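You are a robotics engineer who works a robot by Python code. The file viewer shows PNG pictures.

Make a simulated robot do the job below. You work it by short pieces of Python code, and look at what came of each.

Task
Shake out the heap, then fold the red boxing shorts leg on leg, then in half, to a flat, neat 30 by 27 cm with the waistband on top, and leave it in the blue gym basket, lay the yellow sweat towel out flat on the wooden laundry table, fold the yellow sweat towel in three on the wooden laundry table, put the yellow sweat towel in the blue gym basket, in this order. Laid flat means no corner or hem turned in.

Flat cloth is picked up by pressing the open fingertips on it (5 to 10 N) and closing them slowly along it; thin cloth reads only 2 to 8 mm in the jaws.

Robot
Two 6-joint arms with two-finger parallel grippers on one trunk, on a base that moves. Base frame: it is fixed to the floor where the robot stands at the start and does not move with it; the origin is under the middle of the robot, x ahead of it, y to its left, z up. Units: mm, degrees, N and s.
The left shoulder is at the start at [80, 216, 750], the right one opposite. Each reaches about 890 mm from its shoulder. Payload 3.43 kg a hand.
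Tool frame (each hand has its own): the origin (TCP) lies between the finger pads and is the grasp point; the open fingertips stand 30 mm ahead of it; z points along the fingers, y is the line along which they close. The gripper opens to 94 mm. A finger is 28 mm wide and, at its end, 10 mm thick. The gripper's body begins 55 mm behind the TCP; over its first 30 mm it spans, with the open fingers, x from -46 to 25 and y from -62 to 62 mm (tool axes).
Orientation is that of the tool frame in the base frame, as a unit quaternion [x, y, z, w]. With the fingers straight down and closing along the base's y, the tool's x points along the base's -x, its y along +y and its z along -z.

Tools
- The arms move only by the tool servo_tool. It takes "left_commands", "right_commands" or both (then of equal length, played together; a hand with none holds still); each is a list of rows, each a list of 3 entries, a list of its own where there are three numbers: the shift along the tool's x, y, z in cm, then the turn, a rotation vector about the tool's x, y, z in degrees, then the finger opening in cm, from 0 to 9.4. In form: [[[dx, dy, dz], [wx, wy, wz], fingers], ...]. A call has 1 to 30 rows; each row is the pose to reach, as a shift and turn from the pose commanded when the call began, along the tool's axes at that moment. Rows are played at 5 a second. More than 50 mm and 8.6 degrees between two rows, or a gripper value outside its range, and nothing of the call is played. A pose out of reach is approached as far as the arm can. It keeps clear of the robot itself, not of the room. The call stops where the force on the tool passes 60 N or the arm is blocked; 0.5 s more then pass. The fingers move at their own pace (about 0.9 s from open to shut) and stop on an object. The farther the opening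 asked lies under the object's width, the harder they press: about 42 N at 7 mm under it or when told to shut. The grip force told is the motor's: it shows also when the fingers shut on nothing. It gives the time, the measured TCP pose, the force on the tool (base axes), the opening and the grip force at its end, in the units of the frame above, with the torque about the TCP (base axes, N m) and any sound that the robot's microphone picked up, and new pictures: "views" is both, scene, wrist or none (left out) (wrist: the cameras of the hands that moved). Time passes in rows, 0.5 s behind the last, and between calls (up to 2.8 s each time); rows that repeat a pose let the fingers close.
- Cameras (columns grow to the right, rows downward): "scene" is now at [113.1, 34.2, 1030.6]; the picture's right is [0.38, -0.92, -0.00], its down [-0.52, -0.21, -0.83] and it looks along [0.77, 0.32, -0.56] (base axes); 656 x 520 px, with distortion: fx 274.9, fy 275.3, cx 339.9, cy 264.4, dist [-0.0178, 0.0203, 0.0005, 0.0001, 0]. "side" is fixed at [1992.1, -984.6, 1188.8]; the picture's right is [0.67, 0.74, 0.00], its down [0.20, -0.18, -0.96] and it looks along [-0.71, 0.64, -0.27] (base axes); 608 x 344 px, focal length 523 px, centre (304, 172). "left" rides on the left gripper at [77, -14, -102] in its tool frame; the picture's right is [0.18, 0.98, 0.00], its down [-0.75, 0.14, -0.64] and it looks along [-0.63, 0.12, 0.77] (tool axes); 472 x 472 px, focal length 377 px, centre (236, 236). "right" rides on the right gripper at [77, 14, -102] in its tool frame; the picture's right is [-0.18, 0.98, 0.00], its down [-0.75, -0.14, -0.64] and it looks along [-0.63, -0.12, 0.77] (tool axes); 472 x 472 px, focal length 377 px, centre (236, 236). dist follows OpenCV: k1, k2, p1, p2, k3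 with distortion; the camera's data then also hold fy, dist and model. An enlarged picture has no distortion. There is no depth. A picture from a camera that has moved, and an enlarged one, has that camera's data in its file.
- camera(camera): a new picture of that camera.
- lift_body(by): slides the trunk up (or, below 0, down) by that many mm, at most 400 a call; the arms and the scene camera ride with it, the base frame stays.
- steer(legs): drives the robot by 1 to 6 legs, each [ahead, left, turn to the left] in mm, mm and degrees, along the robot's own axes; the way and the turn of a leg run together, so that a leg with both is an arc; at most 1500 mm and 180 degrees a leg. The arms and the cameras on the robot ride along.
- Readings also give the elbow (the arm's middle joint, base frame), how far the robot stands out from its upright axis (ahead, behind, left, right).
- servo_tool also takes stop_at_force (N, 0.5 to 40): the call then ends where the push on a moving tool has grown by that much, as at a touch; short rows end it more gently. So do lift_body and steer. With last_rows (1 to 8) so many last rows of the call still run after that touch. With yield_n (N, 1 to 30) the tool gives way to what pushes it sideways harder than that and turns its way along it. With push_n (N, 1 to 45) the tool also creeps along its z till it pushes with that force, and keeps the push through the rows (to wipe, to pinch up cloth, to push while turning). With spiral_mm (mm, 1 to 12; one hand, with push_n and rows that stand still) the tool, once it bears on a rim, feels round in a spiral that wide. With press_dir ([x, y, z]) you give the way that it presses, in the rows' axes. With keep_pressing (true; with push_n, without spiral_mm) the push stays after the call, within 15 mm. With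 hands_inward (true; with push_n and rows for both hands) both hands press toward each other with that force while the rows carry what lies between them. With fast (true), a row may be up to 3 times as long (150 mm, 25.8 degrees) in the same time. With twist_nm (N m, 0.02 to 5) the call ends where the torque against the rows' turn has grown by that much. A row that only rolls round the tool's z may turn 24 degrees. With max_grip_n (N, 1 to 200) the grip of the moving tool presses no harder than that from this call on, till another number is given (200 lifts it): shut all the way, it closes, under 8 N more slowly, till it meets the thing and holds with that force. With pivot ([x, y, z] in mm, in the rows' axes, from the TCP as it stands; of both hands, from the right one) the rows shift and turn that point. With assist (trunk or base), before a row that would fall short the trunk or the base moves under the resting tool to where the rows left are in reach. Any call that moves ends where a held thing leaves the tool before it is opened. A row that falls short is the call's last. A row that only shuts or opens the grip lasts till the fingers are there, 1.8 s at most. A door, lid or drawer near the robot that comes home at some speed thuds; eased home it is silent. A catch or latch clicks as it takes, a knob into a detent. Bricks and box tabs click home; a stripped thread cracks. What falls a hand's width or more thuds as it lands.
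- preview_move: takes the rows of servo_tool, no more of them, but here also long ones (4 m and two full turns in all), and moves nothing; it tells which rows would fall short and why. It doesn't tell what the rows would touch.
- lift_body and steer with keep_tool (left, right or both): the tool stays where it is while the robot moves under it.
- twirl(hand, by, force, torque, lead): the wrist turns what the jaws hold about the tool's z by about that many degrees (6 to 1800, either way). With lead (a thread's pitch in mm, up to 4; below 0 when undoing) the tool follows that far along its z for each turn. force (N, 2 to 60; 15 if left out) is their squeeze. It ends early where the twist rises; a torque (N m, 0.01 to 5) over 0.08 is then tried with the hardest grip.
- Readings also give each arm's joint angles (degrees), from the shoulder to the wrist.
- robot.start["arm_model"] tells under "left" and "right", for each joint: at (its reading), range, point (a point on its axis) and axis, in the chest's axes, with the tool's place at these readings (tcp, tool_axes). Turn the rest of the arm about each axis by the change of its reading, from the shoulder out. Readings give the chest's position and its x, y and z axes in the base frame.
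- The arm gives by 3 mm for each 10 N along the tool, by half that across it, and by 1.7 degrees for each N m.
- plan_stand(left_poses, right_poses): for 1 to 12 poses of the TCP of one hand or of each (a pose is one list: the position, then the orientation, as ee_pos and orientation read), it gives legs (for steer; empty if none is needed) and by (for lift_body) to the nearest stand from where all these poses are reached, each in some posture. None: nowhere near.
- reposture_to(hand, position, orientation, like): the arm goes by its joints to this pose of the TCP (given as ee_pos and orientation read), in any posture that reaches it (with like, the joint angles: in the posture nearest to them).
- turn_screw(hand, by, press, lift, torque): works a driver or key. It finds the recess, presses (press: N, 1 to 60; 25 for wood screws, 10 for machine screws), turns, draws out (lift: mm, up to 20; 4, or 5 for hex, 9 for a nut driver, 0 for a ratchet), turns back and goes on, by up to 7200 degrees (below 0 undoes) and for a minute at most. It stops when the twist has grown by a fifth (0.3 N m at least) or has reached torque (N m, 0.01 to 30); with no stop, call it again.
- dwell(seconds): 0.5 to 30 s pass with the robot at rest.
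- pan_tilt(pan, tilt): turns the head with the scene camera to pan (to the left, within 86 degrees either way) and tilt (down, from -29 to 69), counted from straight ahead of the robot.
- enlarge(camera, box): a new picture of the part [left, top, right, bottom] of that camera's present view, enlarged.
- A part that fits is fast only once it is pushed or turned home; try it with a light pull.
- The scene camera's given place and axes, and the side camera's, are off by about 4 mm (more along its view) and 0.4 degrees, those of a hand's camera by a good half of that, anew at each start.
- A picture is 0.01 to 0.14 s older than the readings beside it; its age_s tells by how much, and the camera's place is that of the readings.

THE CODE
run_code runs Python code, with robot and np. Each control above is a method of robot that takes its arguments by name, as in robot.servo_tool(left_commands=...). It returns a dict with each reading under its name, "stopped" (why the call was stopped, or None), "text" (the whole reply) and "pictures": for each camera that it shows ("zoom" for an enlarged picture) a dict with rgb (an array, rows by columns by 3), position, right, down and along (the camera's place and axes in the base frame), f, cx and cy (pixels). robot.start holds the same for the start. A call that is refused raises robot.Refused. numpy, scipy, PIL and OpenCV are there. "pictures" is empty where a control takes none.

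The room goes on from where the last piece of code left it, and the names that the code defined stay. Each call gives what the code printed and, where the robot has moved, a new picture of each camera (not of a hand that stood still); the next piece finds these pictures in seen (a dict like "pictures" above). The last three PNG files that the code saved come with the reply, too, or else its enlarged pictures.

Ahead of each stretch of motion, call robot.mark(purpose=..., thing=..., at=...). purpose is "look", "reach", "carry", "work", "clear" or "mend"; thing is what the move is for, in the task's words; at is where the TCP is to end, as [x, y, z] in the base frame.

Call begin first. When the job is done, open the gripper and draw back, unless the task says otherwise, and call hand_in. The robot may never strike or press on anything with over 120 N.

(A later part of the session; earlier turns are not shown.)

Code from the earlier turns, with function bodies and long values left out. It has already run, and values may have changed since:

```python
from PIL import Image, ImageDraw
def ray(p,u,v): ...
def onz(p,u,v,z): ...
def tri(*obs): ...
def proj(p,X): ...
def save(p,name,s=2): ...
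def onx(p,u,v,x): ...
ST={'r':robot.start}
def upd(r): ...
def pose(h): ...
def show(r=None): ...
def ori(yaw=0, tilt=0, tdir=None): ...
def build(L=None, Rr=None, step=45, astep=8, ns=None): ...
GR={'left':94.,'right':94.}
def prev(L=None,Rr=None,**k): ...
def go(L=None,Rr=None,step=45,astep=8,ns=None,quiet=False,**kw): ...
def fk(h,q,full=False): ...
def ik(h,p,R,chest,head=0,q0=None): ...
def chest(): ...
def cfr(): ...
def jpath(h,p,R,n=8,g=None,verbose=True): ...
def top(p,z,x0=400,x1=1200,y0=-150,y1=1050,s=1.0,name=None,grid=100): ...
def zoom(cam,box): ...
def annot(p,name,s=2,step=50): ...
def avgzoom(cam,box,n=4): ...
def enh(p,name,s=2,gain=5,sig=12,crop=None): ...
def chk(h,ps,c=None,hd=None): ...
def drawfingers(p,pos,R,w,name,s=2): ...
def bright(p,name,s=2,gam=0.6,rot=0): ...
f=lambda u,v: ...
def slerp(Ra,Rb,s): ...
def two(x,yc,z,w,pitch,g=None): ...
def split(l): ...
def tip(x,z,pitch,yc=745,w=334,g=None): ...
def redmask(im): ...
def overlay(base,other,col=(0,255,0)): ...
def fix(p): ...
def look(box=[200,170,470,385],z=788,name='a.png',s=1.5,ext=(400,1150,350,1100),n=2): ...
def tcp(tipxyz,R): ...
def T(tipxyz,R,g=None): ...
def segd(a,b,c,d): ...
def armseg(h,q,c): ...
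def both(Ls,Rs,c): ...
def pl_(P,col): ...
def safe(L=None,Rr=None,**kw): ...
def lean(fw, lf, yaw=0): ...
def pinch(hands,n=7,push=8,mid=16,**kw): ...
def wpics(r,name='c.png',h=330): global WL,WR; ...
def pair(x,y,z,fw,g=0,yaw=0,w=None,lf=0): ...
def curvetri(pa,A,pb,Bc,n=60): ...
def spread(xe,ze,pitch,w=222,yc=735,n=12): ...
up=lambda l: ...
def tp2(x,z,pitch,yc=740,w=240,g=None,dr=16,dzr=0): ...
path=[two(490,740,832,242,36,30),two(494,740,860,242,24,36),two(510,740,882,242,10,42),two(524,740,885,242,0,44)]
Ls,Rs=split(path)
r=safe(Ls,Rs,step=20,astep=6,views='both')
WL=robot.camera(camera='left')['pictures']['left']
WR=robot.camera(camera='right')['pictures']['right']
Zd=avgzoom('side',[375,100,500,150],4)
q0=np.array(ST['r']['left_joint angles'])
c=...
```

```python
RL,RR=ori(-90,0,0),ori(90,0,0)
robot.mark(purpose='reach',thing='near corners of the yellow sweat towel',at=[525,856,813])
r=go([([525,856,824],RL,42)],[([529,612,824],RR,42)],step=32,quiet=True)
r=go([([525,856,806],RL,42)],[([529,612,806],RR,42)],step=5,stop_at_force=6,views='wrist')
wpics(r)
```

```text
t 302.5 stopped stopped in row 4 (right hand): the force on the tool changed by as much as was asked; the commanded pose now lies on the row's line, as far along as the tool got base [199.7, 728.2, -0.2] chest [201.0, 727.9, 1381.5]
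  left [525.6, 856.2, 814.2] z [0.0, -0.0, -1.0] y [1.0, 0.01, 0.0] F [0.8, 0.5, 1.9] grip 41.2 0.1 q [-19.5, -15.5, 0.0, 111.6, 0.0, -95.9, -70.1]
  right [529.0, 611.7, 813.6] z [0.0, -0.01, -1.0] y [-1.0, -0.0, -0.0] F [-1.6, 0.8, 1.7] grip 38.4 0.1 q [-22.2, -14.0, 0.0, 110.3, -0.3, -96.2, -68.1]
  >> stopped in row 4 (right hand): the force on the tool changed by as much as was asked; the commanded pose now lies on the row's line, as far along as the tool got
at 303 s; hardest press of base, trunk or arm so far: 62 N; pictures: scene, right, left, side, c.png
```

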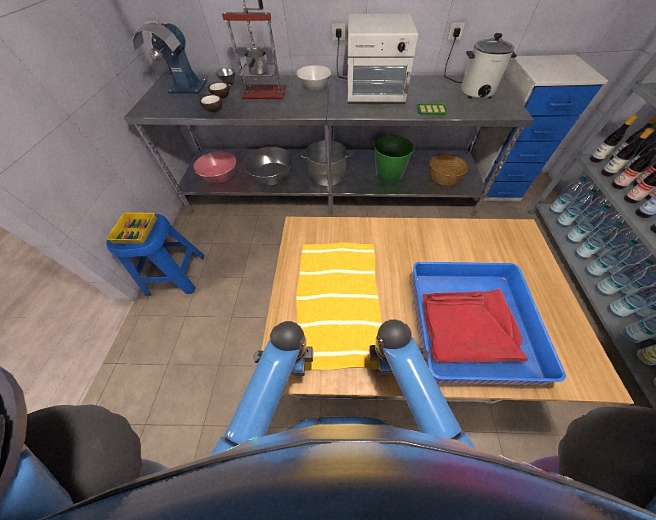

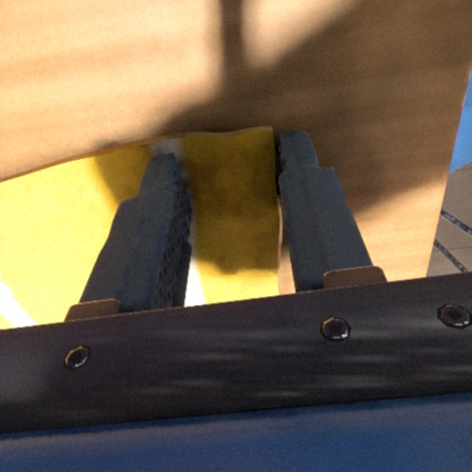

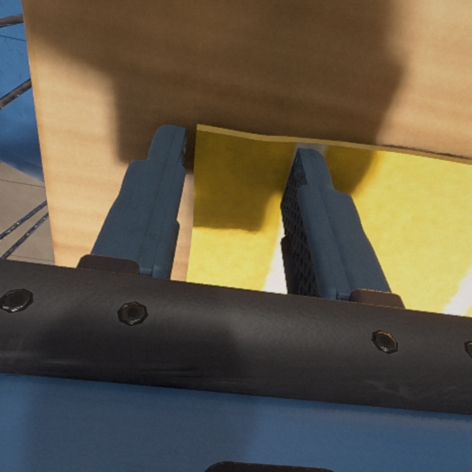

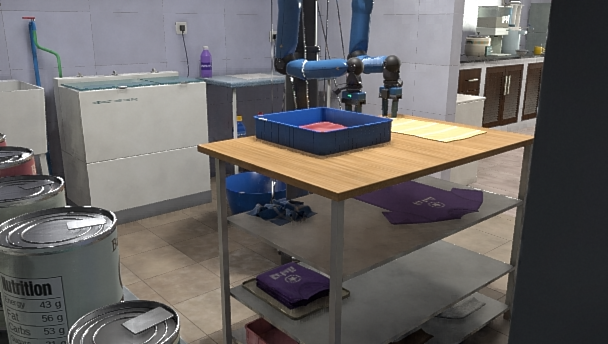

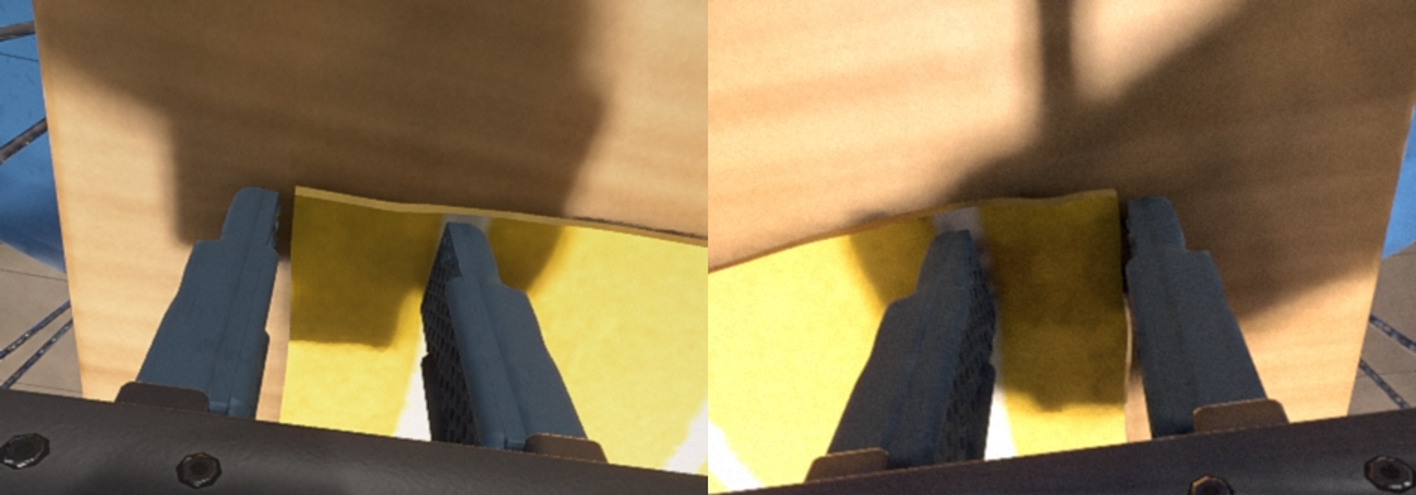

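```python
GR['left']=41;GR['right']=38.5
robot.mark(purpose='reach',thing='near corners of the yellow sweat towel',at=[525,856,813])
r=pinch(('left','right'),n=6,push=8,mid=16,views='wrist')
wpics(r)
```

```text
t 315.9 stopped None base [199.5, 728.2, -0.2] chest [199.6, 728.0, 1381.7]
  left [526.3, 856.2, 813.4] z [0.01, -0.0, -1.0] y [1.0, -0.0, 0.01] F [2.3, -1.2, 8.2] grip 7.2 9.8 q [-19.4, -15.4, 0.0, 111.3, 0.0, -95.4, -70.7]
  right [529.9, 612.4, 812.8] z [0.01, -0.0, -1.0] y [-1.0, 0.0, -0.01] F [1.3, 0.2, 8.5] grip 7.2 5.1 q [-22.1, -13.9, 0.0, 109.9, -0.1, -95.7, -68.1]
at 316 s; hardest press of base, trunk or arm so far: 62 N; pictures: scene, right, left, side, c.png
```

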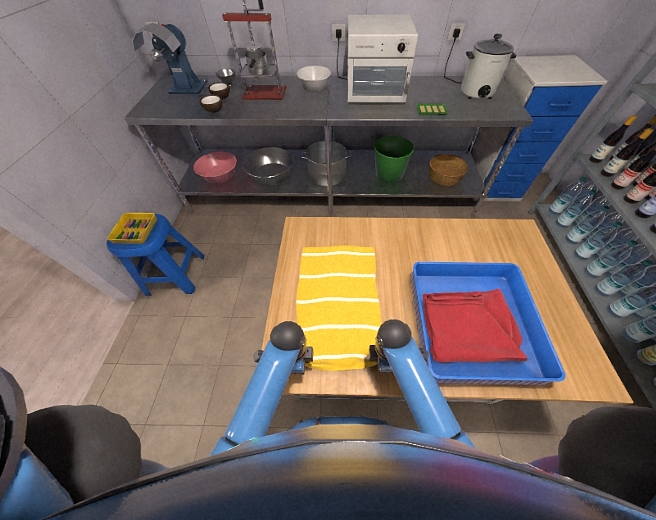

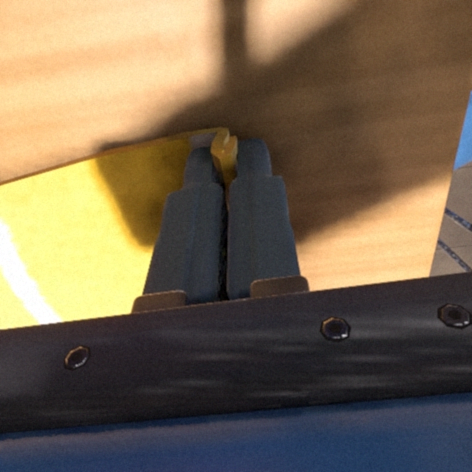

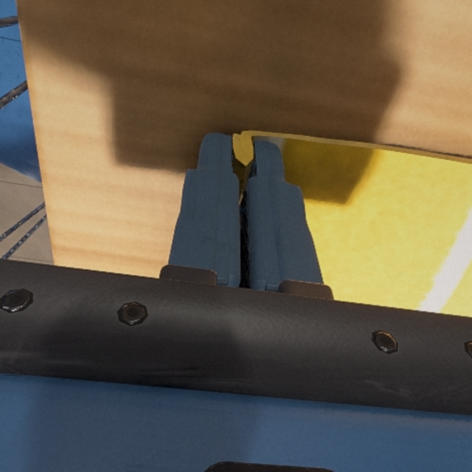

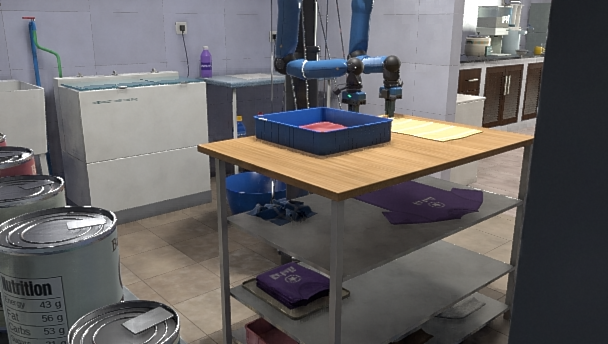

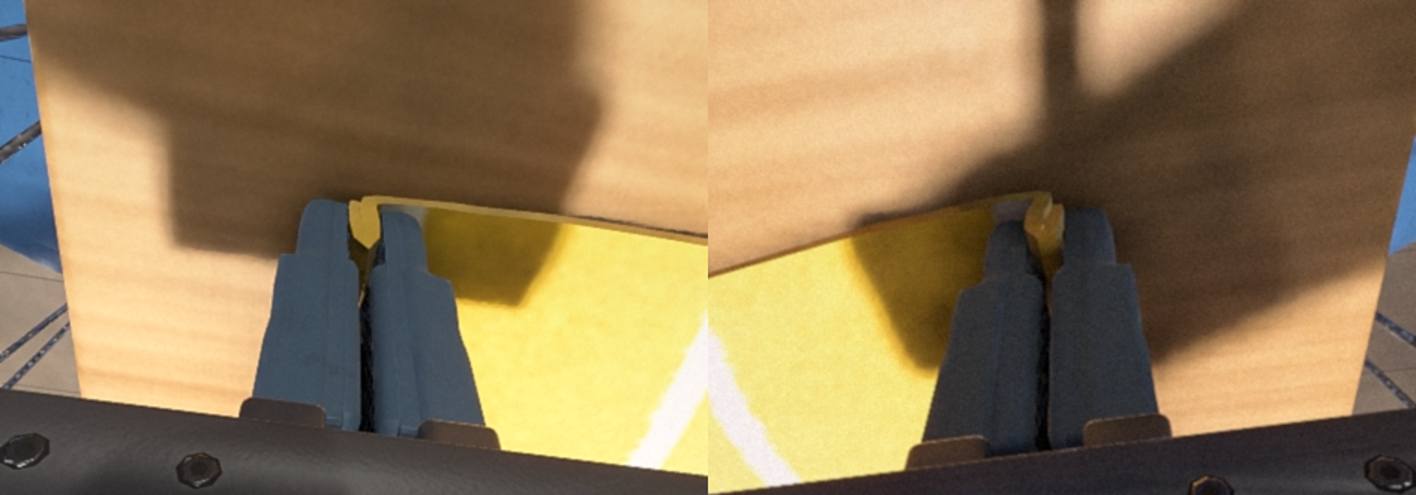

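```python
print(r['text'][:1500])
r2=upd(robot.dwell(seconds=0.5));show(r2)
p=look()
```

```text
t: 315.9
left_ee_pos: [526.3, 856.2, 813.4]
left_orientation: [0.708, 0.706, 0.002, 0.004]
left_wrist_force: [2.3, -1.2, 8.2]
left_mean force: [2.45, -0.44, 8.31]
left_wrist_torque: [-0.03, -0.16, -0.22]
left_grip_width: 7.2
left_grip_force: 9.8
left_joint angles: [-19.4, -15.4, 0.0, 111.3, 0.0, -95.4, -70.7]
left_elbow: [224.0, 964.0, 1023.0]
right_ee_pos: [529.9, 612.4, 812.8]
right_orientation: [-0.706, 0.708, -0.002, 0.002]
right_wrist_force: [1.3, 0.2, 8.5]
right_mean force: [1.41, -0.26, 8.34]
right_wrist_torque: [0.0, -0.3, 0.19]
right_grip_width: 7.2
right_grip_force: 5.1
right_joint angles: [-22.1, -13.9, 0.0, 109.9, -0.1, -95.7, -68.1]
right_elbow: [232.0, 493.0, 1021.0]
left joints allow a turn about the tool's z of: [100.0, -240.0]
right joints allow a turn about the tool's z of: [240.0, -100.0]
trunk travel left (down, up): [-713.0, 127.0]
robot x, y, heading: [199.5, 728.2, -0.2]
stands out: [380.0, 360.0, 380.0, 360.0]
chest position: [199.6, 728.0, 1381.7]
chest axes: [[1.0, -0.0029, 0.0005], [0.0029, 1.0, -0.0001], [-0.0005, 0.0001, 1.0]]
head pan, tilt: [-0.1, 55.1]
hardest press of base, trunk or arm so far: 62 N
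stops so far: 4
t 316.4 stopped None base [199.5, 728.2, -0.2] chest [199.6, 728.0, 1381.7]
  left [526.3, 856.2, 813.4] z [0.01, -0.0, -1.0] y [1.0, -0.0, 0.01] F [2.2, -1.3, 8.6] grip 7.2 9.4 q [-19.4, -15.4, 0.0, 111.3, 0.0, -95.4, -70.7]
  right [529.9, 612.4, 812.8] z [0.01, -0.0, -1.0] y [-1.0, 0.0, -0.01] F [1.4, 0.2, 8.4] grip 7.2 5.4 q [-22.1, -13.9, 0.0, 109.9, -0.1, -95.7, -68.1]
at 316 s; hardest press of base, trunk or arm so far: 62 N; pictures: scene, side, a.png
```

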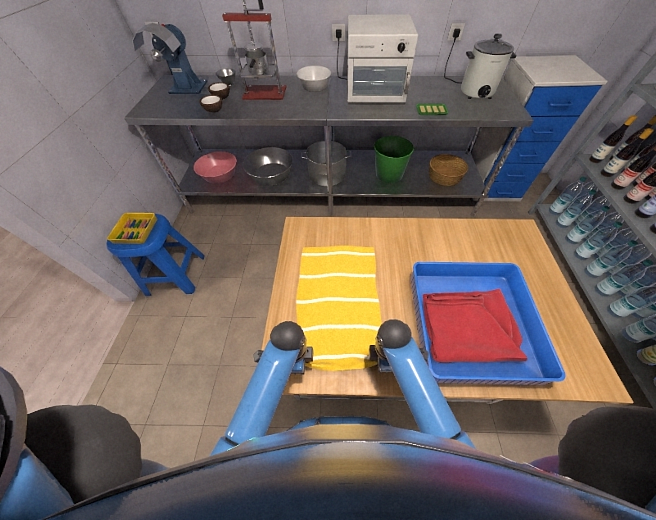

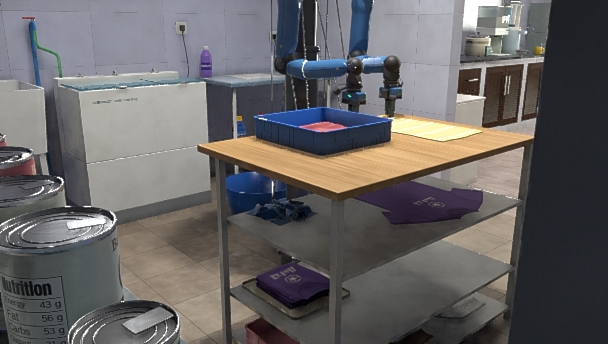

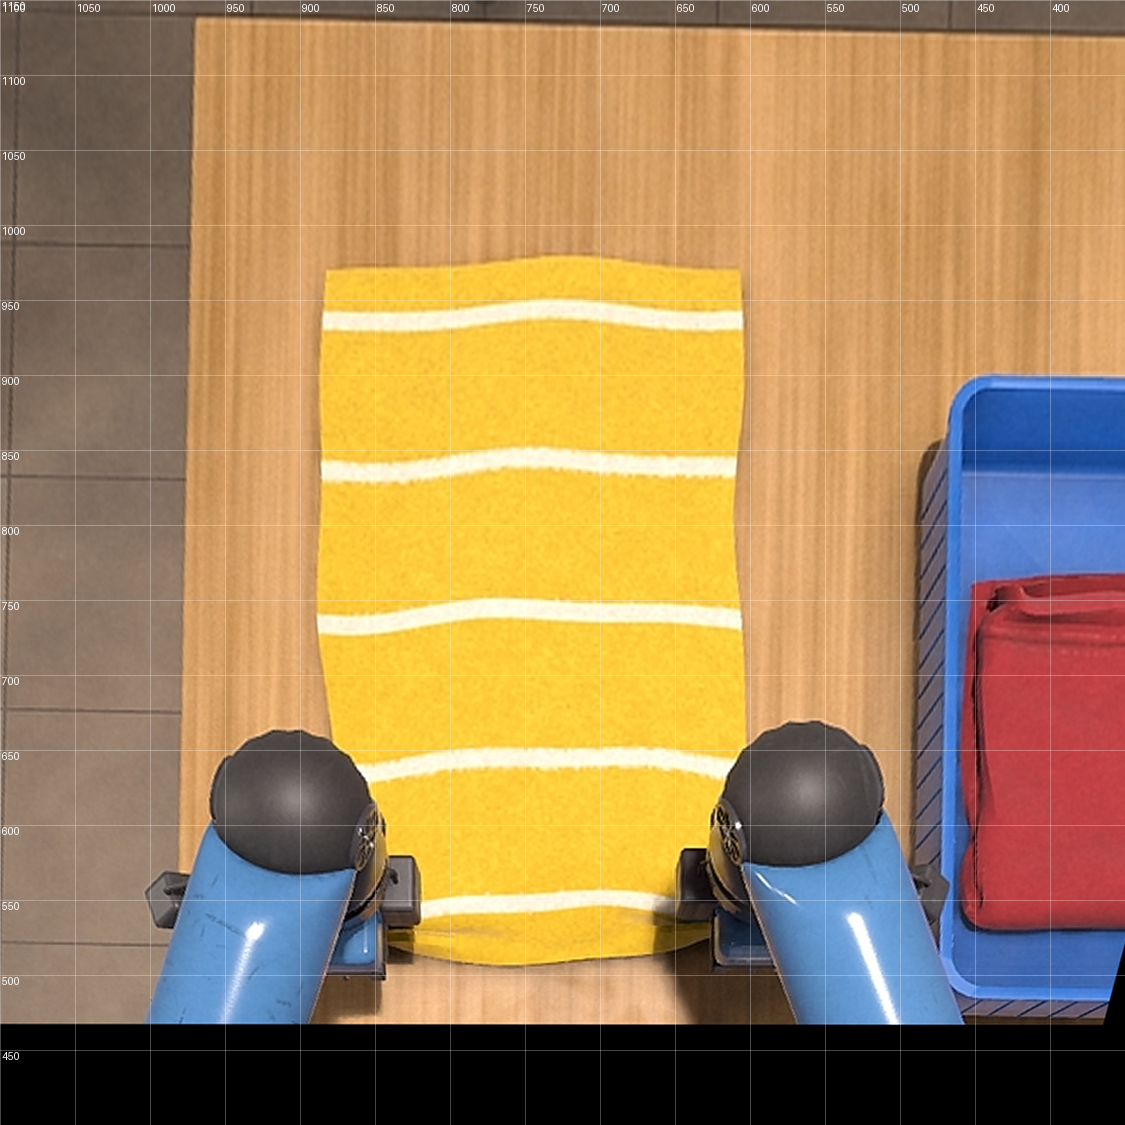

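```python
def tp3(x,z,pitch,yc,w=243,g=None,dr=3):
    a,b=tip(x,z,pitch,yc,w,g);return a,(np.array(b[0])+[dr,0,0],b[1],b[2])
path=[tp3(528,797,1,734),tp3(536,818,4,734),tp3(565,858,7,735),tp3(620,880,4,738),tp3(680,875,-5,742),tp3(724,848,-14,745),tp3(748,818,-21,747),tp3(756,800,-24,747)]
Ls,Rs=split(path)
robot.mark(purpose='work',thing='yellow sweat towel: fold the near third over',at=[int(v) for v in Ls[-1][0]])
r=safe(Ls,Rs,step=24,astep=5,views='both')
wpics(r);p=look()
```

```text
Traceback (most recent call last):
  File "code104", line 6, in <module>
    r=safe(Ls,Rs,step=24,astep=5,views='both')
  File "code38", line 10, in safe
    if not t.startswith('every'): raise RuntimeError(t)
                                  ^^^^^^^^^^^^^^^^^^^^^
RuntimeError: right hand would fall short: row 17 (row 17: the arm is stretched; short by 8.0 mm and 1.0 degrees; the last pose is in reach with the trunk moved by -50.0 mm; with assist the robot looks for a place from which the rows are in reach)
at 316 s; hardest press of base, trunk or arm so far: 62 N; pictures: scene, side
```

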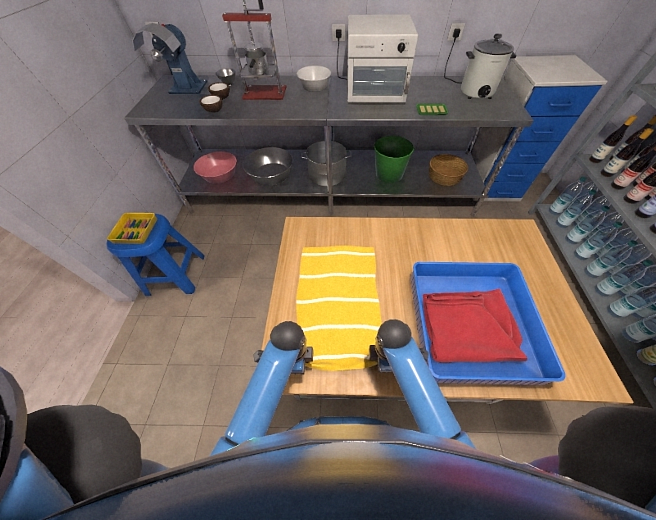

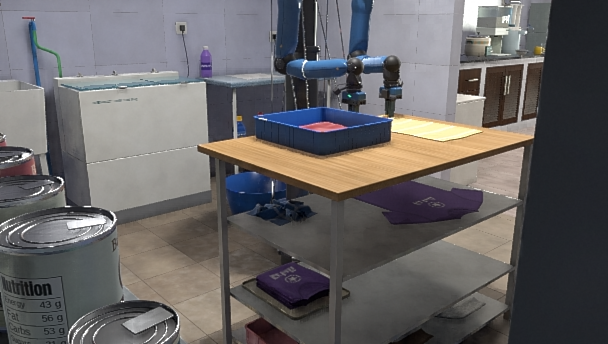

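```python
path=[tp3(528,797,1,734),tp3(536,818,4,734),tp3(565,858,7,735),tp3(620,880,4,738),tp3(680,875,-5,742),tp3(724,848,-13,745),tp3(748,818,-17,747),tp3(756,800,-18,747)]
Ls,Rs=split(path)
robot.mark(purpose='work',thing='yellow sweat towel: fold the near third over',at=[int(v) for v in Ls[-1][0]])
r=safe(Ls,Rs,step=24,astep=5,views='both')
wpics(r);p=look()
```

```text
t 320.4 stopped None base [199.5, 728.2, -0.2] chest [199.7, 727.8, 1381.7]
  left [763.5, 869.0, 824.4] z [-0.32, 0.01, -0.95] y [0.95, 0.01, -0.32] F [1.7, -0.1, 0.5] grip 6.4 6.4 q [-7.7, 37.2, 0.0, 41.9, 2.2, -97.5, -81.9]
  right [766.8, 625.6, 824.5] z [-0.31, -0.0, -0.95] y [-0.95, -0.0, 0.31] F [1.6, -1.2, -1.4] grip 4.4 41.8 q [-11.9, 40.0, 0.0, 36.8, 3.4, -94.4, -78.8]
at 320 s; hardest press of base, trunk or arm so far: 62 N; pictures: scene, right, left, side, c.png, a.png
```

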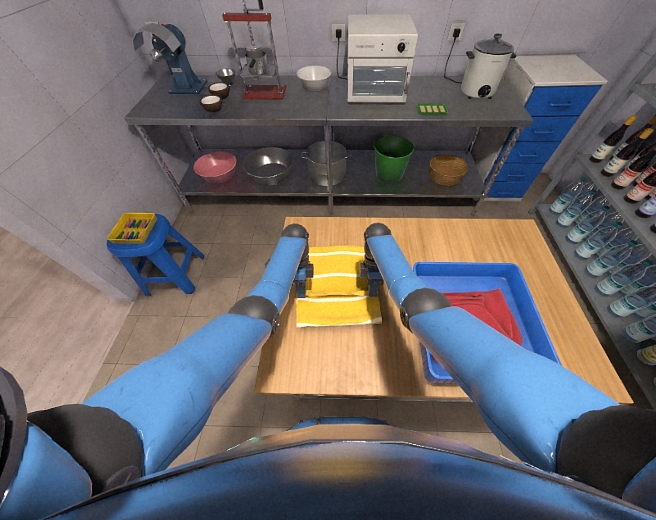

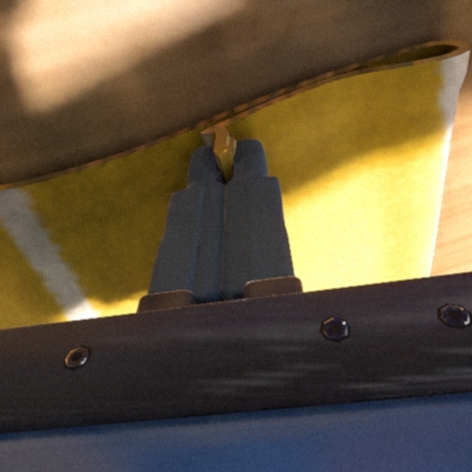

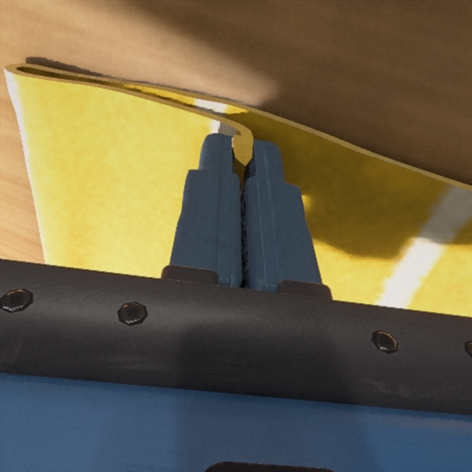

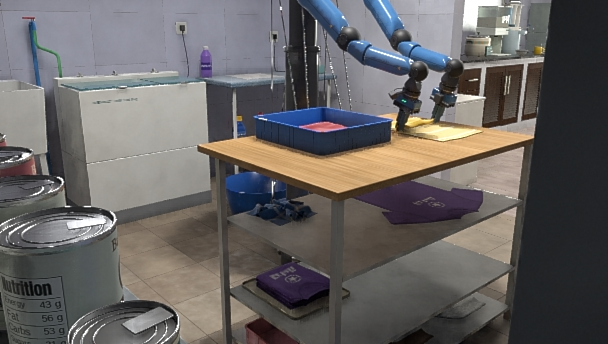

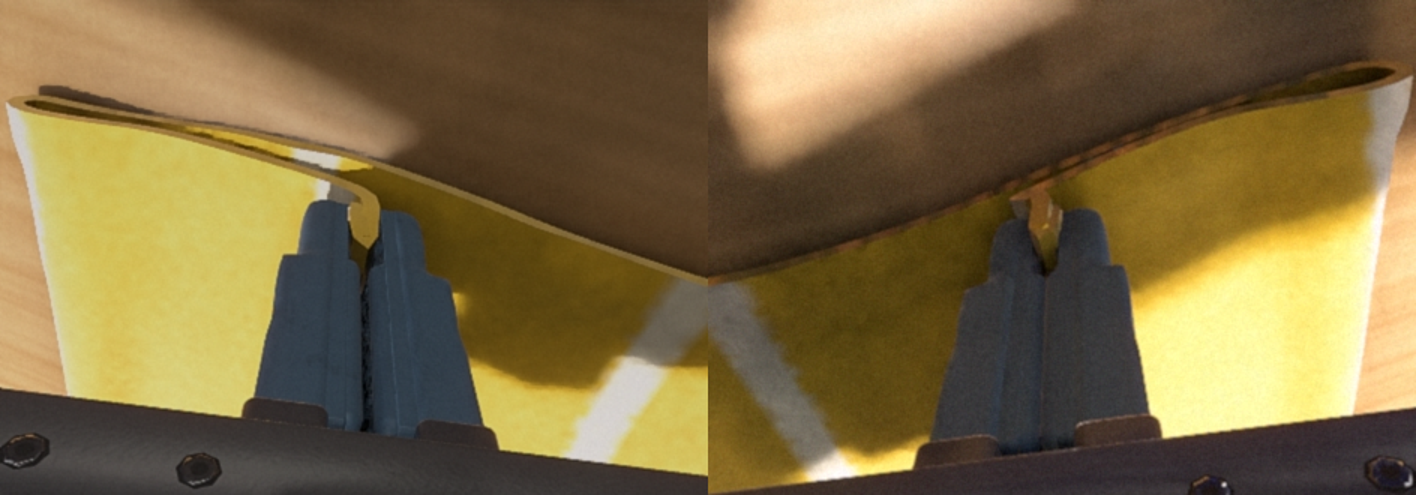

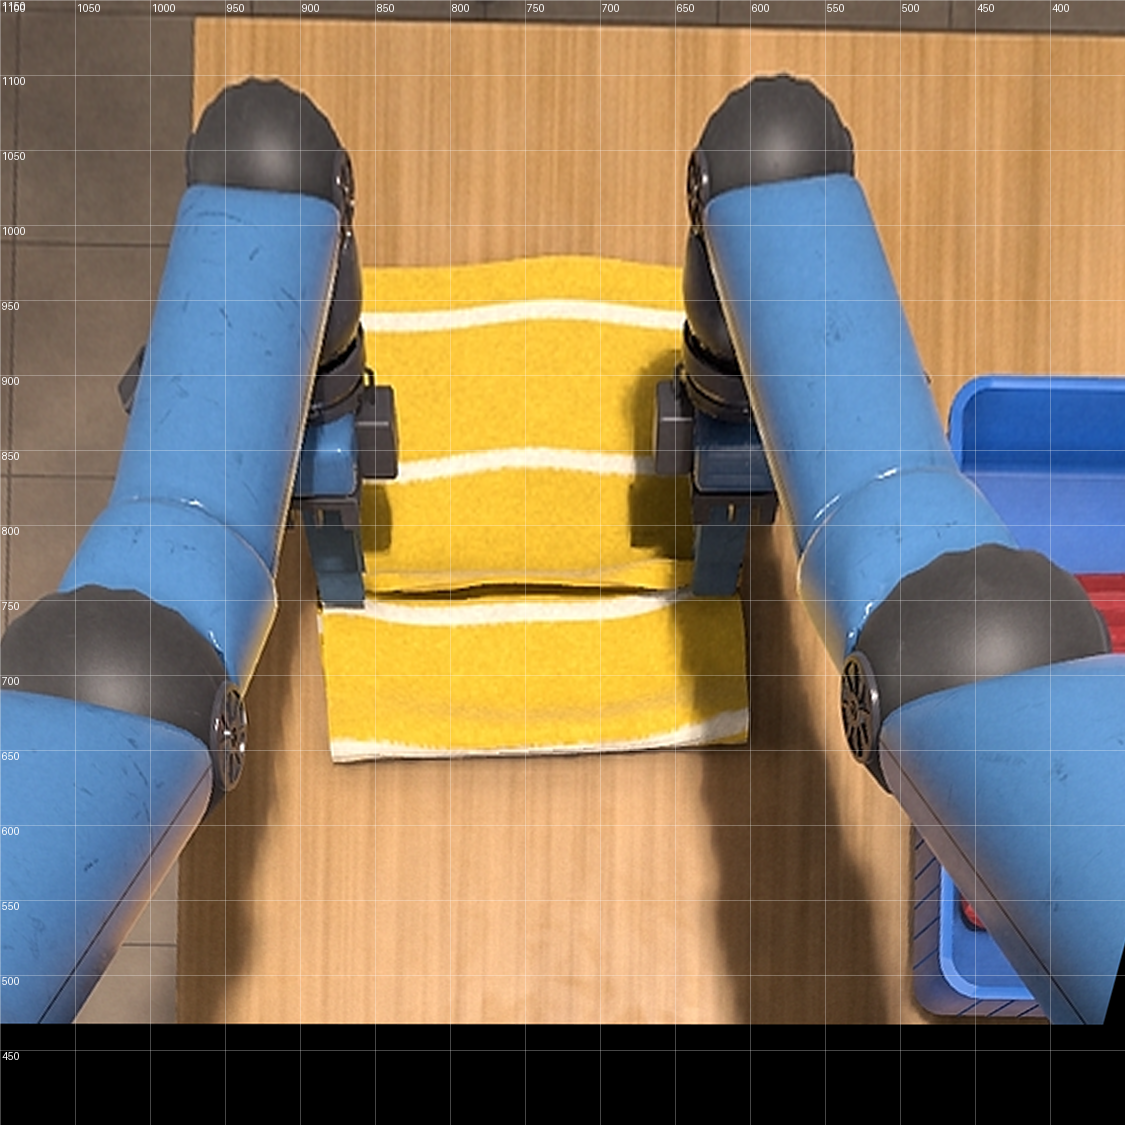

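```python
def nf(xn,zn,pitch,g,yc,w=243,dr=3,side=1):
    # pose with the pad tip of the near (side=1) or far (side=-1) finger at xn,zn
    a=np.radians(pitch);return tp3(xn+side*g/2*np.cos(a),zn+side*g/2*np.sin(a),pitch,yc,w,g,dr)
path=[nf(751,798,-12,18,747),nf(751,797,-2,40,747),nf(752,796,4,62,747)]
Ls,Rs=split(path)
robot.mark(purpose='clear',thing='yellow sweat towel: near hem',at=[int(v) for v in Ls[-1][0]])
r=safe(Ls,Rs,ns=[2,2,2],views='both')
wpics(r);p=look()
```

```text
t 322.1 stopped None base [199.6, 728.2, -0.2] chest [200.5, 727.9, 1381.6]
  left [780.9, 868.7, 827.7] z [0.07, -0.0, -1.0] y [1.0, -0.0, 0.07] F [0.8, -0.1, 0.7] grip 62.0 0.1 q [-8.5, 22.6, 0.0, 68.9, -0.5, -87.6, -81.5]
  right [783.9, 625.8, 828.0] z [0.06, -0.0, -1.0] y [-1.0, 0.0, -0.06] F [0.4, -0.9, -0.9] grip 62.4 0.0 q [-13.2, 25.3, 0.0, 64.8, -0.9, -86.9, -76.7]
at 322 s; hardest press of base, trunk or arm so far: 62 N; pictures: scene, right, left, side, c.png, a.png
```

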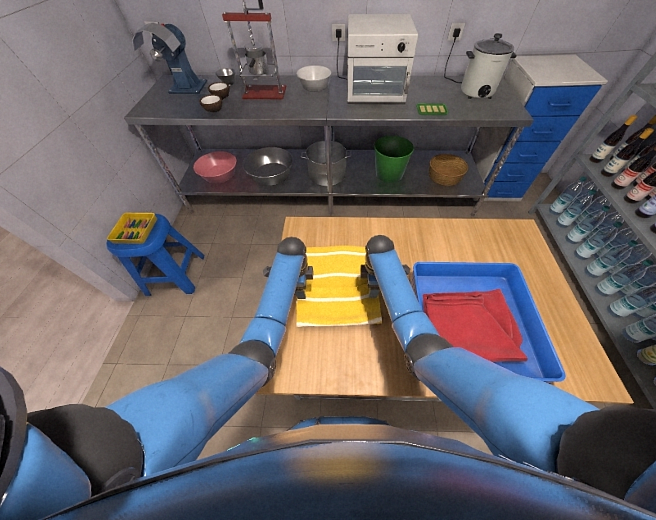

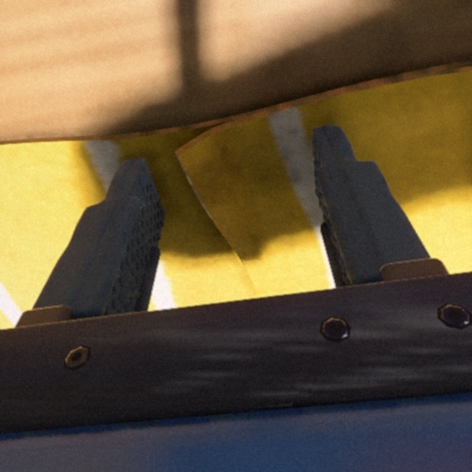

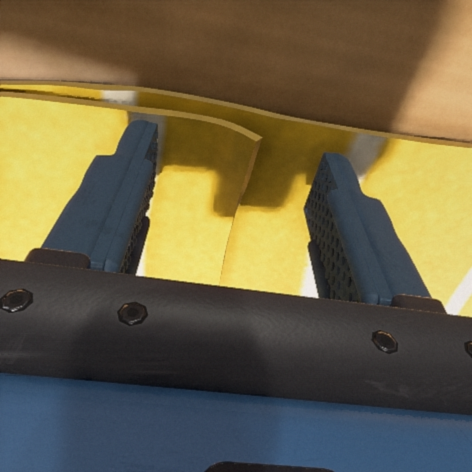

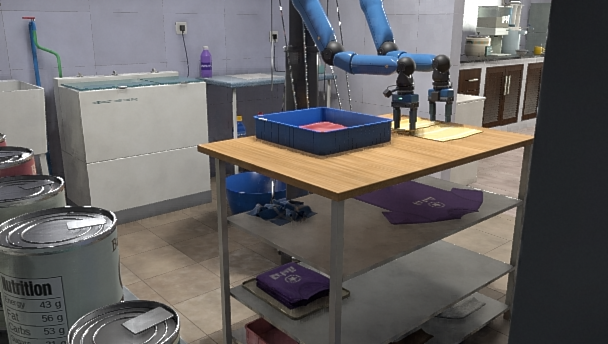

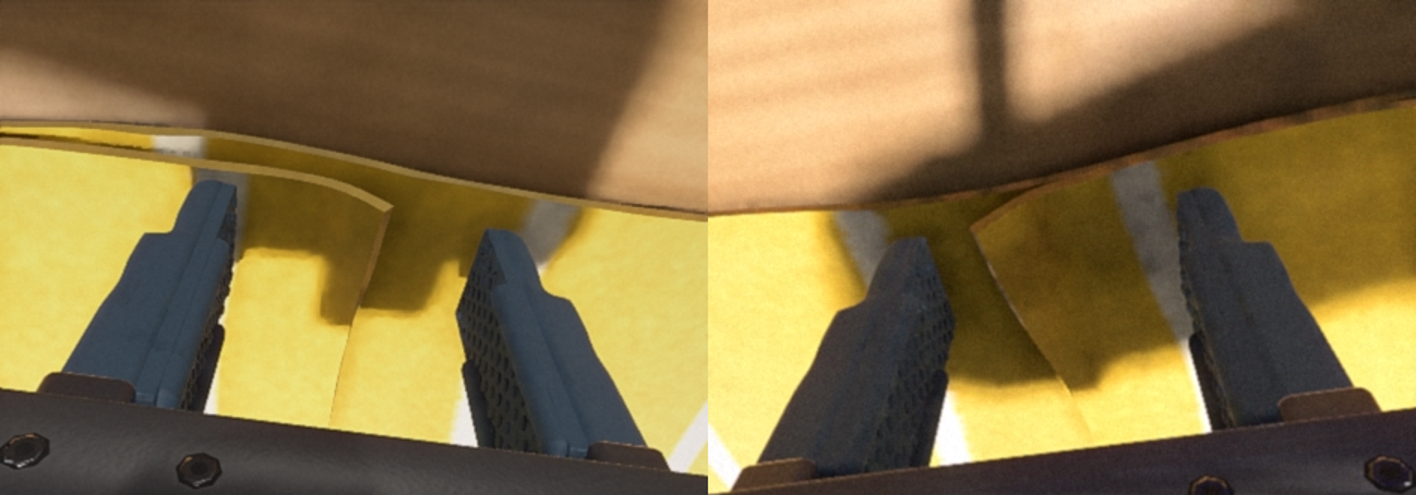

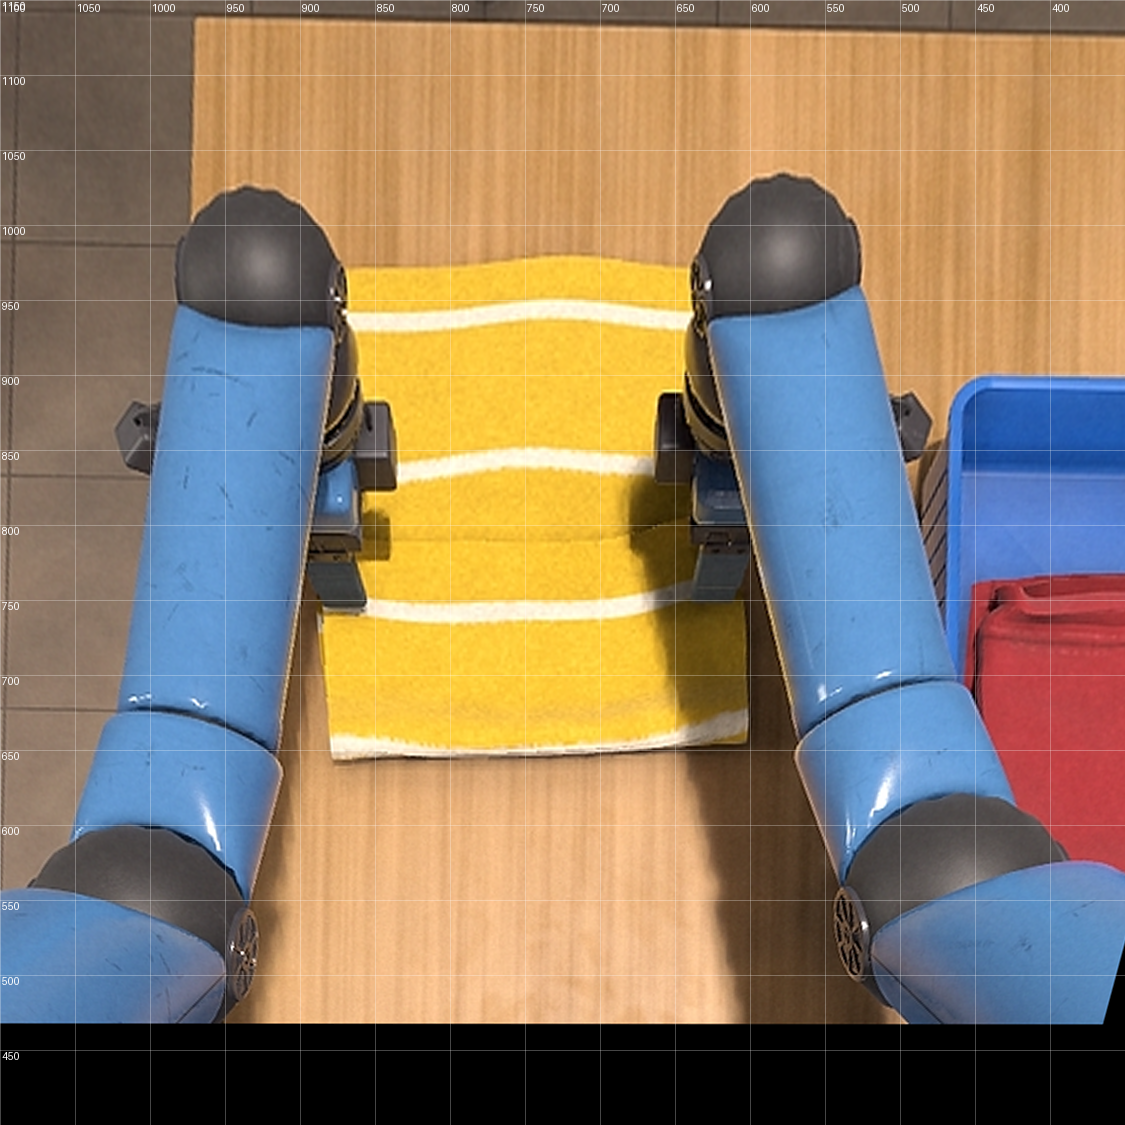

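```python
def boxd(a,b,lo,hi):
    P=np.linspace(a,b,30);return np.linalg.norm(np.maximum(0,np.maximum(np.array(lo)-P,P-np.array(hi))),axis=1).min()
def room(Ls,Rs,c):
    ql=np.array(ST['r']['left_joint angles']);qr=np.array(ST['r']['right_joint angles'])
    for a,b in zip(Ls,Rs):
        ql,el=ik('left',np.array(a[0]),a[1],c,0,ql);qr,er=ik('right',np.array(b[0]),b[1],c,0,qr)
        sl,sr=armseg('left',ql,c),armseg('right',qr,c)
        tb=[round(min(boxd(s[0],s[1],[447,-75,750],[1135,978,783])-s[2] for s in S[:-1])) for S in(sl,sr)]
        bk=[round(min(boxd(s[0],s[1],[468,137,783],[847,497,865])-s[2] for s in S[:-1])) for S in(sl,sr)]
        print(np.round(a[0]),'L',np.delete(ql,2).round(),round(el),'R',np.delete(qr,2).round(),round(er),'table',tb,'basket',bk)
print([(np.round(s[0]),np.round(s[1]),s[2]) for s in armseg('right',np.array(ST['r']['right_joint angles']),chest()[0])])
path=[tp3(953,783,0,745),tp3(945,820,5,745),tp3(900,875,15,745),tp3(820,895,28,743),tp3(740,865,42,741),tp3(700,825,50,740),tp3(688,808,50,740),tp3(660,808,45,740)]
Ls,Rs=split(path)
for cz in(1280,1255):print(cz);room(Ls,Rs,np.array([243,728,cz]))
```

```text
[(array([ 280.,  512., 1382.]), array([ 464.,  555., 1070.]), 58), (array([ 464.,  555., 1070.]), array([ 773.,  628., 1034.]), 45), (array([ 773.,  628., 1034.]), array([781., 627., 889.]), 55), (array([779., 627., 929.]), array([779., 547., 931.]), 22)]
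1280
[953. 866. 813.] L [ -7.  62.  12.   0. -74. -83.] 2 R [-10.  62.  13.  -0. -73. -80.] 9 table [36, 38] basket [329, 106]
[942. 866. 850.] L [ -7.  46.  50.  -1. -91. -83.] 0 R [-10.  48.  46.  -1. -89. -80.] 0 table [72, 72] basket [328, 108]
[892. 866. 904.] L [  -8.   32.   85.   -2. -102.  -82.] 0 R [ -12.   33.   83.   -3. -101.  -79.] 0 table [124, 124] basket [328, 88]
[806. 864. 921.] L [ -12.   14.  114.   -5. -100.  -81.] 0 R [ -16.   15.  112.   -7. -100.  -77.] 0 table [96, 99] basket [328, 34]
[720. 862. 887.] L [-17.  -9. 129. -12. -79. -75.] 0 R [-22.  -8. 127. -15. -80. -70.] 0 table [94, 94] basket [317, 77]
[677. 862. 844.] L [-23. -22. 127. -20. -59. -64.] 0 R [-28. -20. 126. -24. -61. -59.] 0 table [45, 45] basket [310, 68]
[665. 862. 827.] L [-24. -24. 125. -22. -56. -61.] 0 R [-29. -22. 124. -26. -59. -56.] 0 table [28, 28] basket [310, 67]
[639. 862. 829.] L [-26. -26. 129. -20. -62. -62.] 0 R [-31. -24. 128. -24. -65. -56.] 0 table [34, 34] basket [310, 67]
1255
[953. 866. 813.] L [ -7.  56.  28.   0. -84. -83.] 0 R [-10.  64.  13.  -0. -76. -80.] 1 table [35, 35] basket [329, 111]
[942. 866. 850.] L [ -7.  46.  54.  -1. -96. -83.] 0 R [-10.  48.  51.  -1. -94. -80.] 0 table [72, 72] basket [328, 108]
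[892. 866. 904.] L [  -8.   33.   87.   -2. -106.  -82.] 0 R [ -12.   35.   85.   -3. -105.  -79.] 0 table [124, 124] basket [328, 72]
[806. 864. 921.] L [ -12.   16.  116.   -6. -105.  -81.] 0 R [ -16.   17.  114.   -8. -104.  -78.] 0 table [76, 79] basket [328, 19]
[720. 862. 887.] L [-17.  -8. 132. -12. -84. -76.] 0 R [-22.  -6. 130. -15. -85. -72.] 0 table [94, 94] basket [317, 62]
[677. 862. 844.] L [-23. -21. 131. -19. -63. -66.] 0 R [-28. -19. 129. -23. -66. -61.] 0 table [45, 45] basket [310, 68]
[665. 862. 827.] L [-24. -24. 130. -21. -60. -63.] 0 R [-29. -22. 128. -25. -63. -58.] 0 table [28, 28] basket [310, 67]
[639. 862. 829.] L [-26. -26. 133. -19. -67. -63.] 0 R [-31. -23. 132. -23. -70. -58.] 0 table [34, 34] basket [310, 67]
at 322 s; hardest press of base, trunk or arm so far: 62 N; pictures: none, as the robot has not moved
```

```python
path=[nf(796,795,6,62,747),tp3(850,825,6,742,g=52),tp3(890,900,3,732,g=44),tp3(905,945,0,727,g=42,dr=0)]
Ls,Rs=split(path)
robot.mark(purpose='reach',thing='far corners of the yellow sweat towel',at=[950,867,855])
r=safe(Ls,Rs,ns=[3,1,2,2],quiet=True)
r=upd(robot.steer(legs=[[44,19,0]]));print(r['stopped'])
if not r['stopped']:
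    r=upd(robot.lift_body(by=-120))
show(r)
WL=robot.camera(camera='left')['pictures']['left'];WR=robot.camera(camera='right')['pictures']['right']
wpics({'pictures':{'left':WL,'right':WR}});p=look(box=[220,190,460,385])
```

```text
stopped in leg 1: the robot was blocked (the scanner: something stands in the base's way); the commanded pose is now the measured one
t 327.8 stopped stopped in leg 1: the robot was blocked (the scanner: something stands in the base's way); the commanded pose is now the measured one base [229.1, 745.9, -0.4] chest [233.3, 742.1, 1381.6]
  left [938.0, 862.8, 975.4] z [0.0, 0.0, -1.0] y [1.0, 0.01, 0.0] F [1.0, -0.3, 0.8] grip 41.2 0.0 q [-8.5, 52.9, 0.0, 41.6, 0.0, -94.4, -81.0]
  right [937.2, 619.3, 974.5] z [0.01, 0.01, -1.0] y [-1.0, -0.0, -0.01] F [-0.5, -0.3, -0.8] grip 41.2 0.1 q [-8.6, 52.5, 0.0, 42.2, 0.2, -94.2, -81.7]
at 328 s; hardest press of base, trunk or arm so far: 62 N; pictures: scene, right, left, side, c.png, a.png
```

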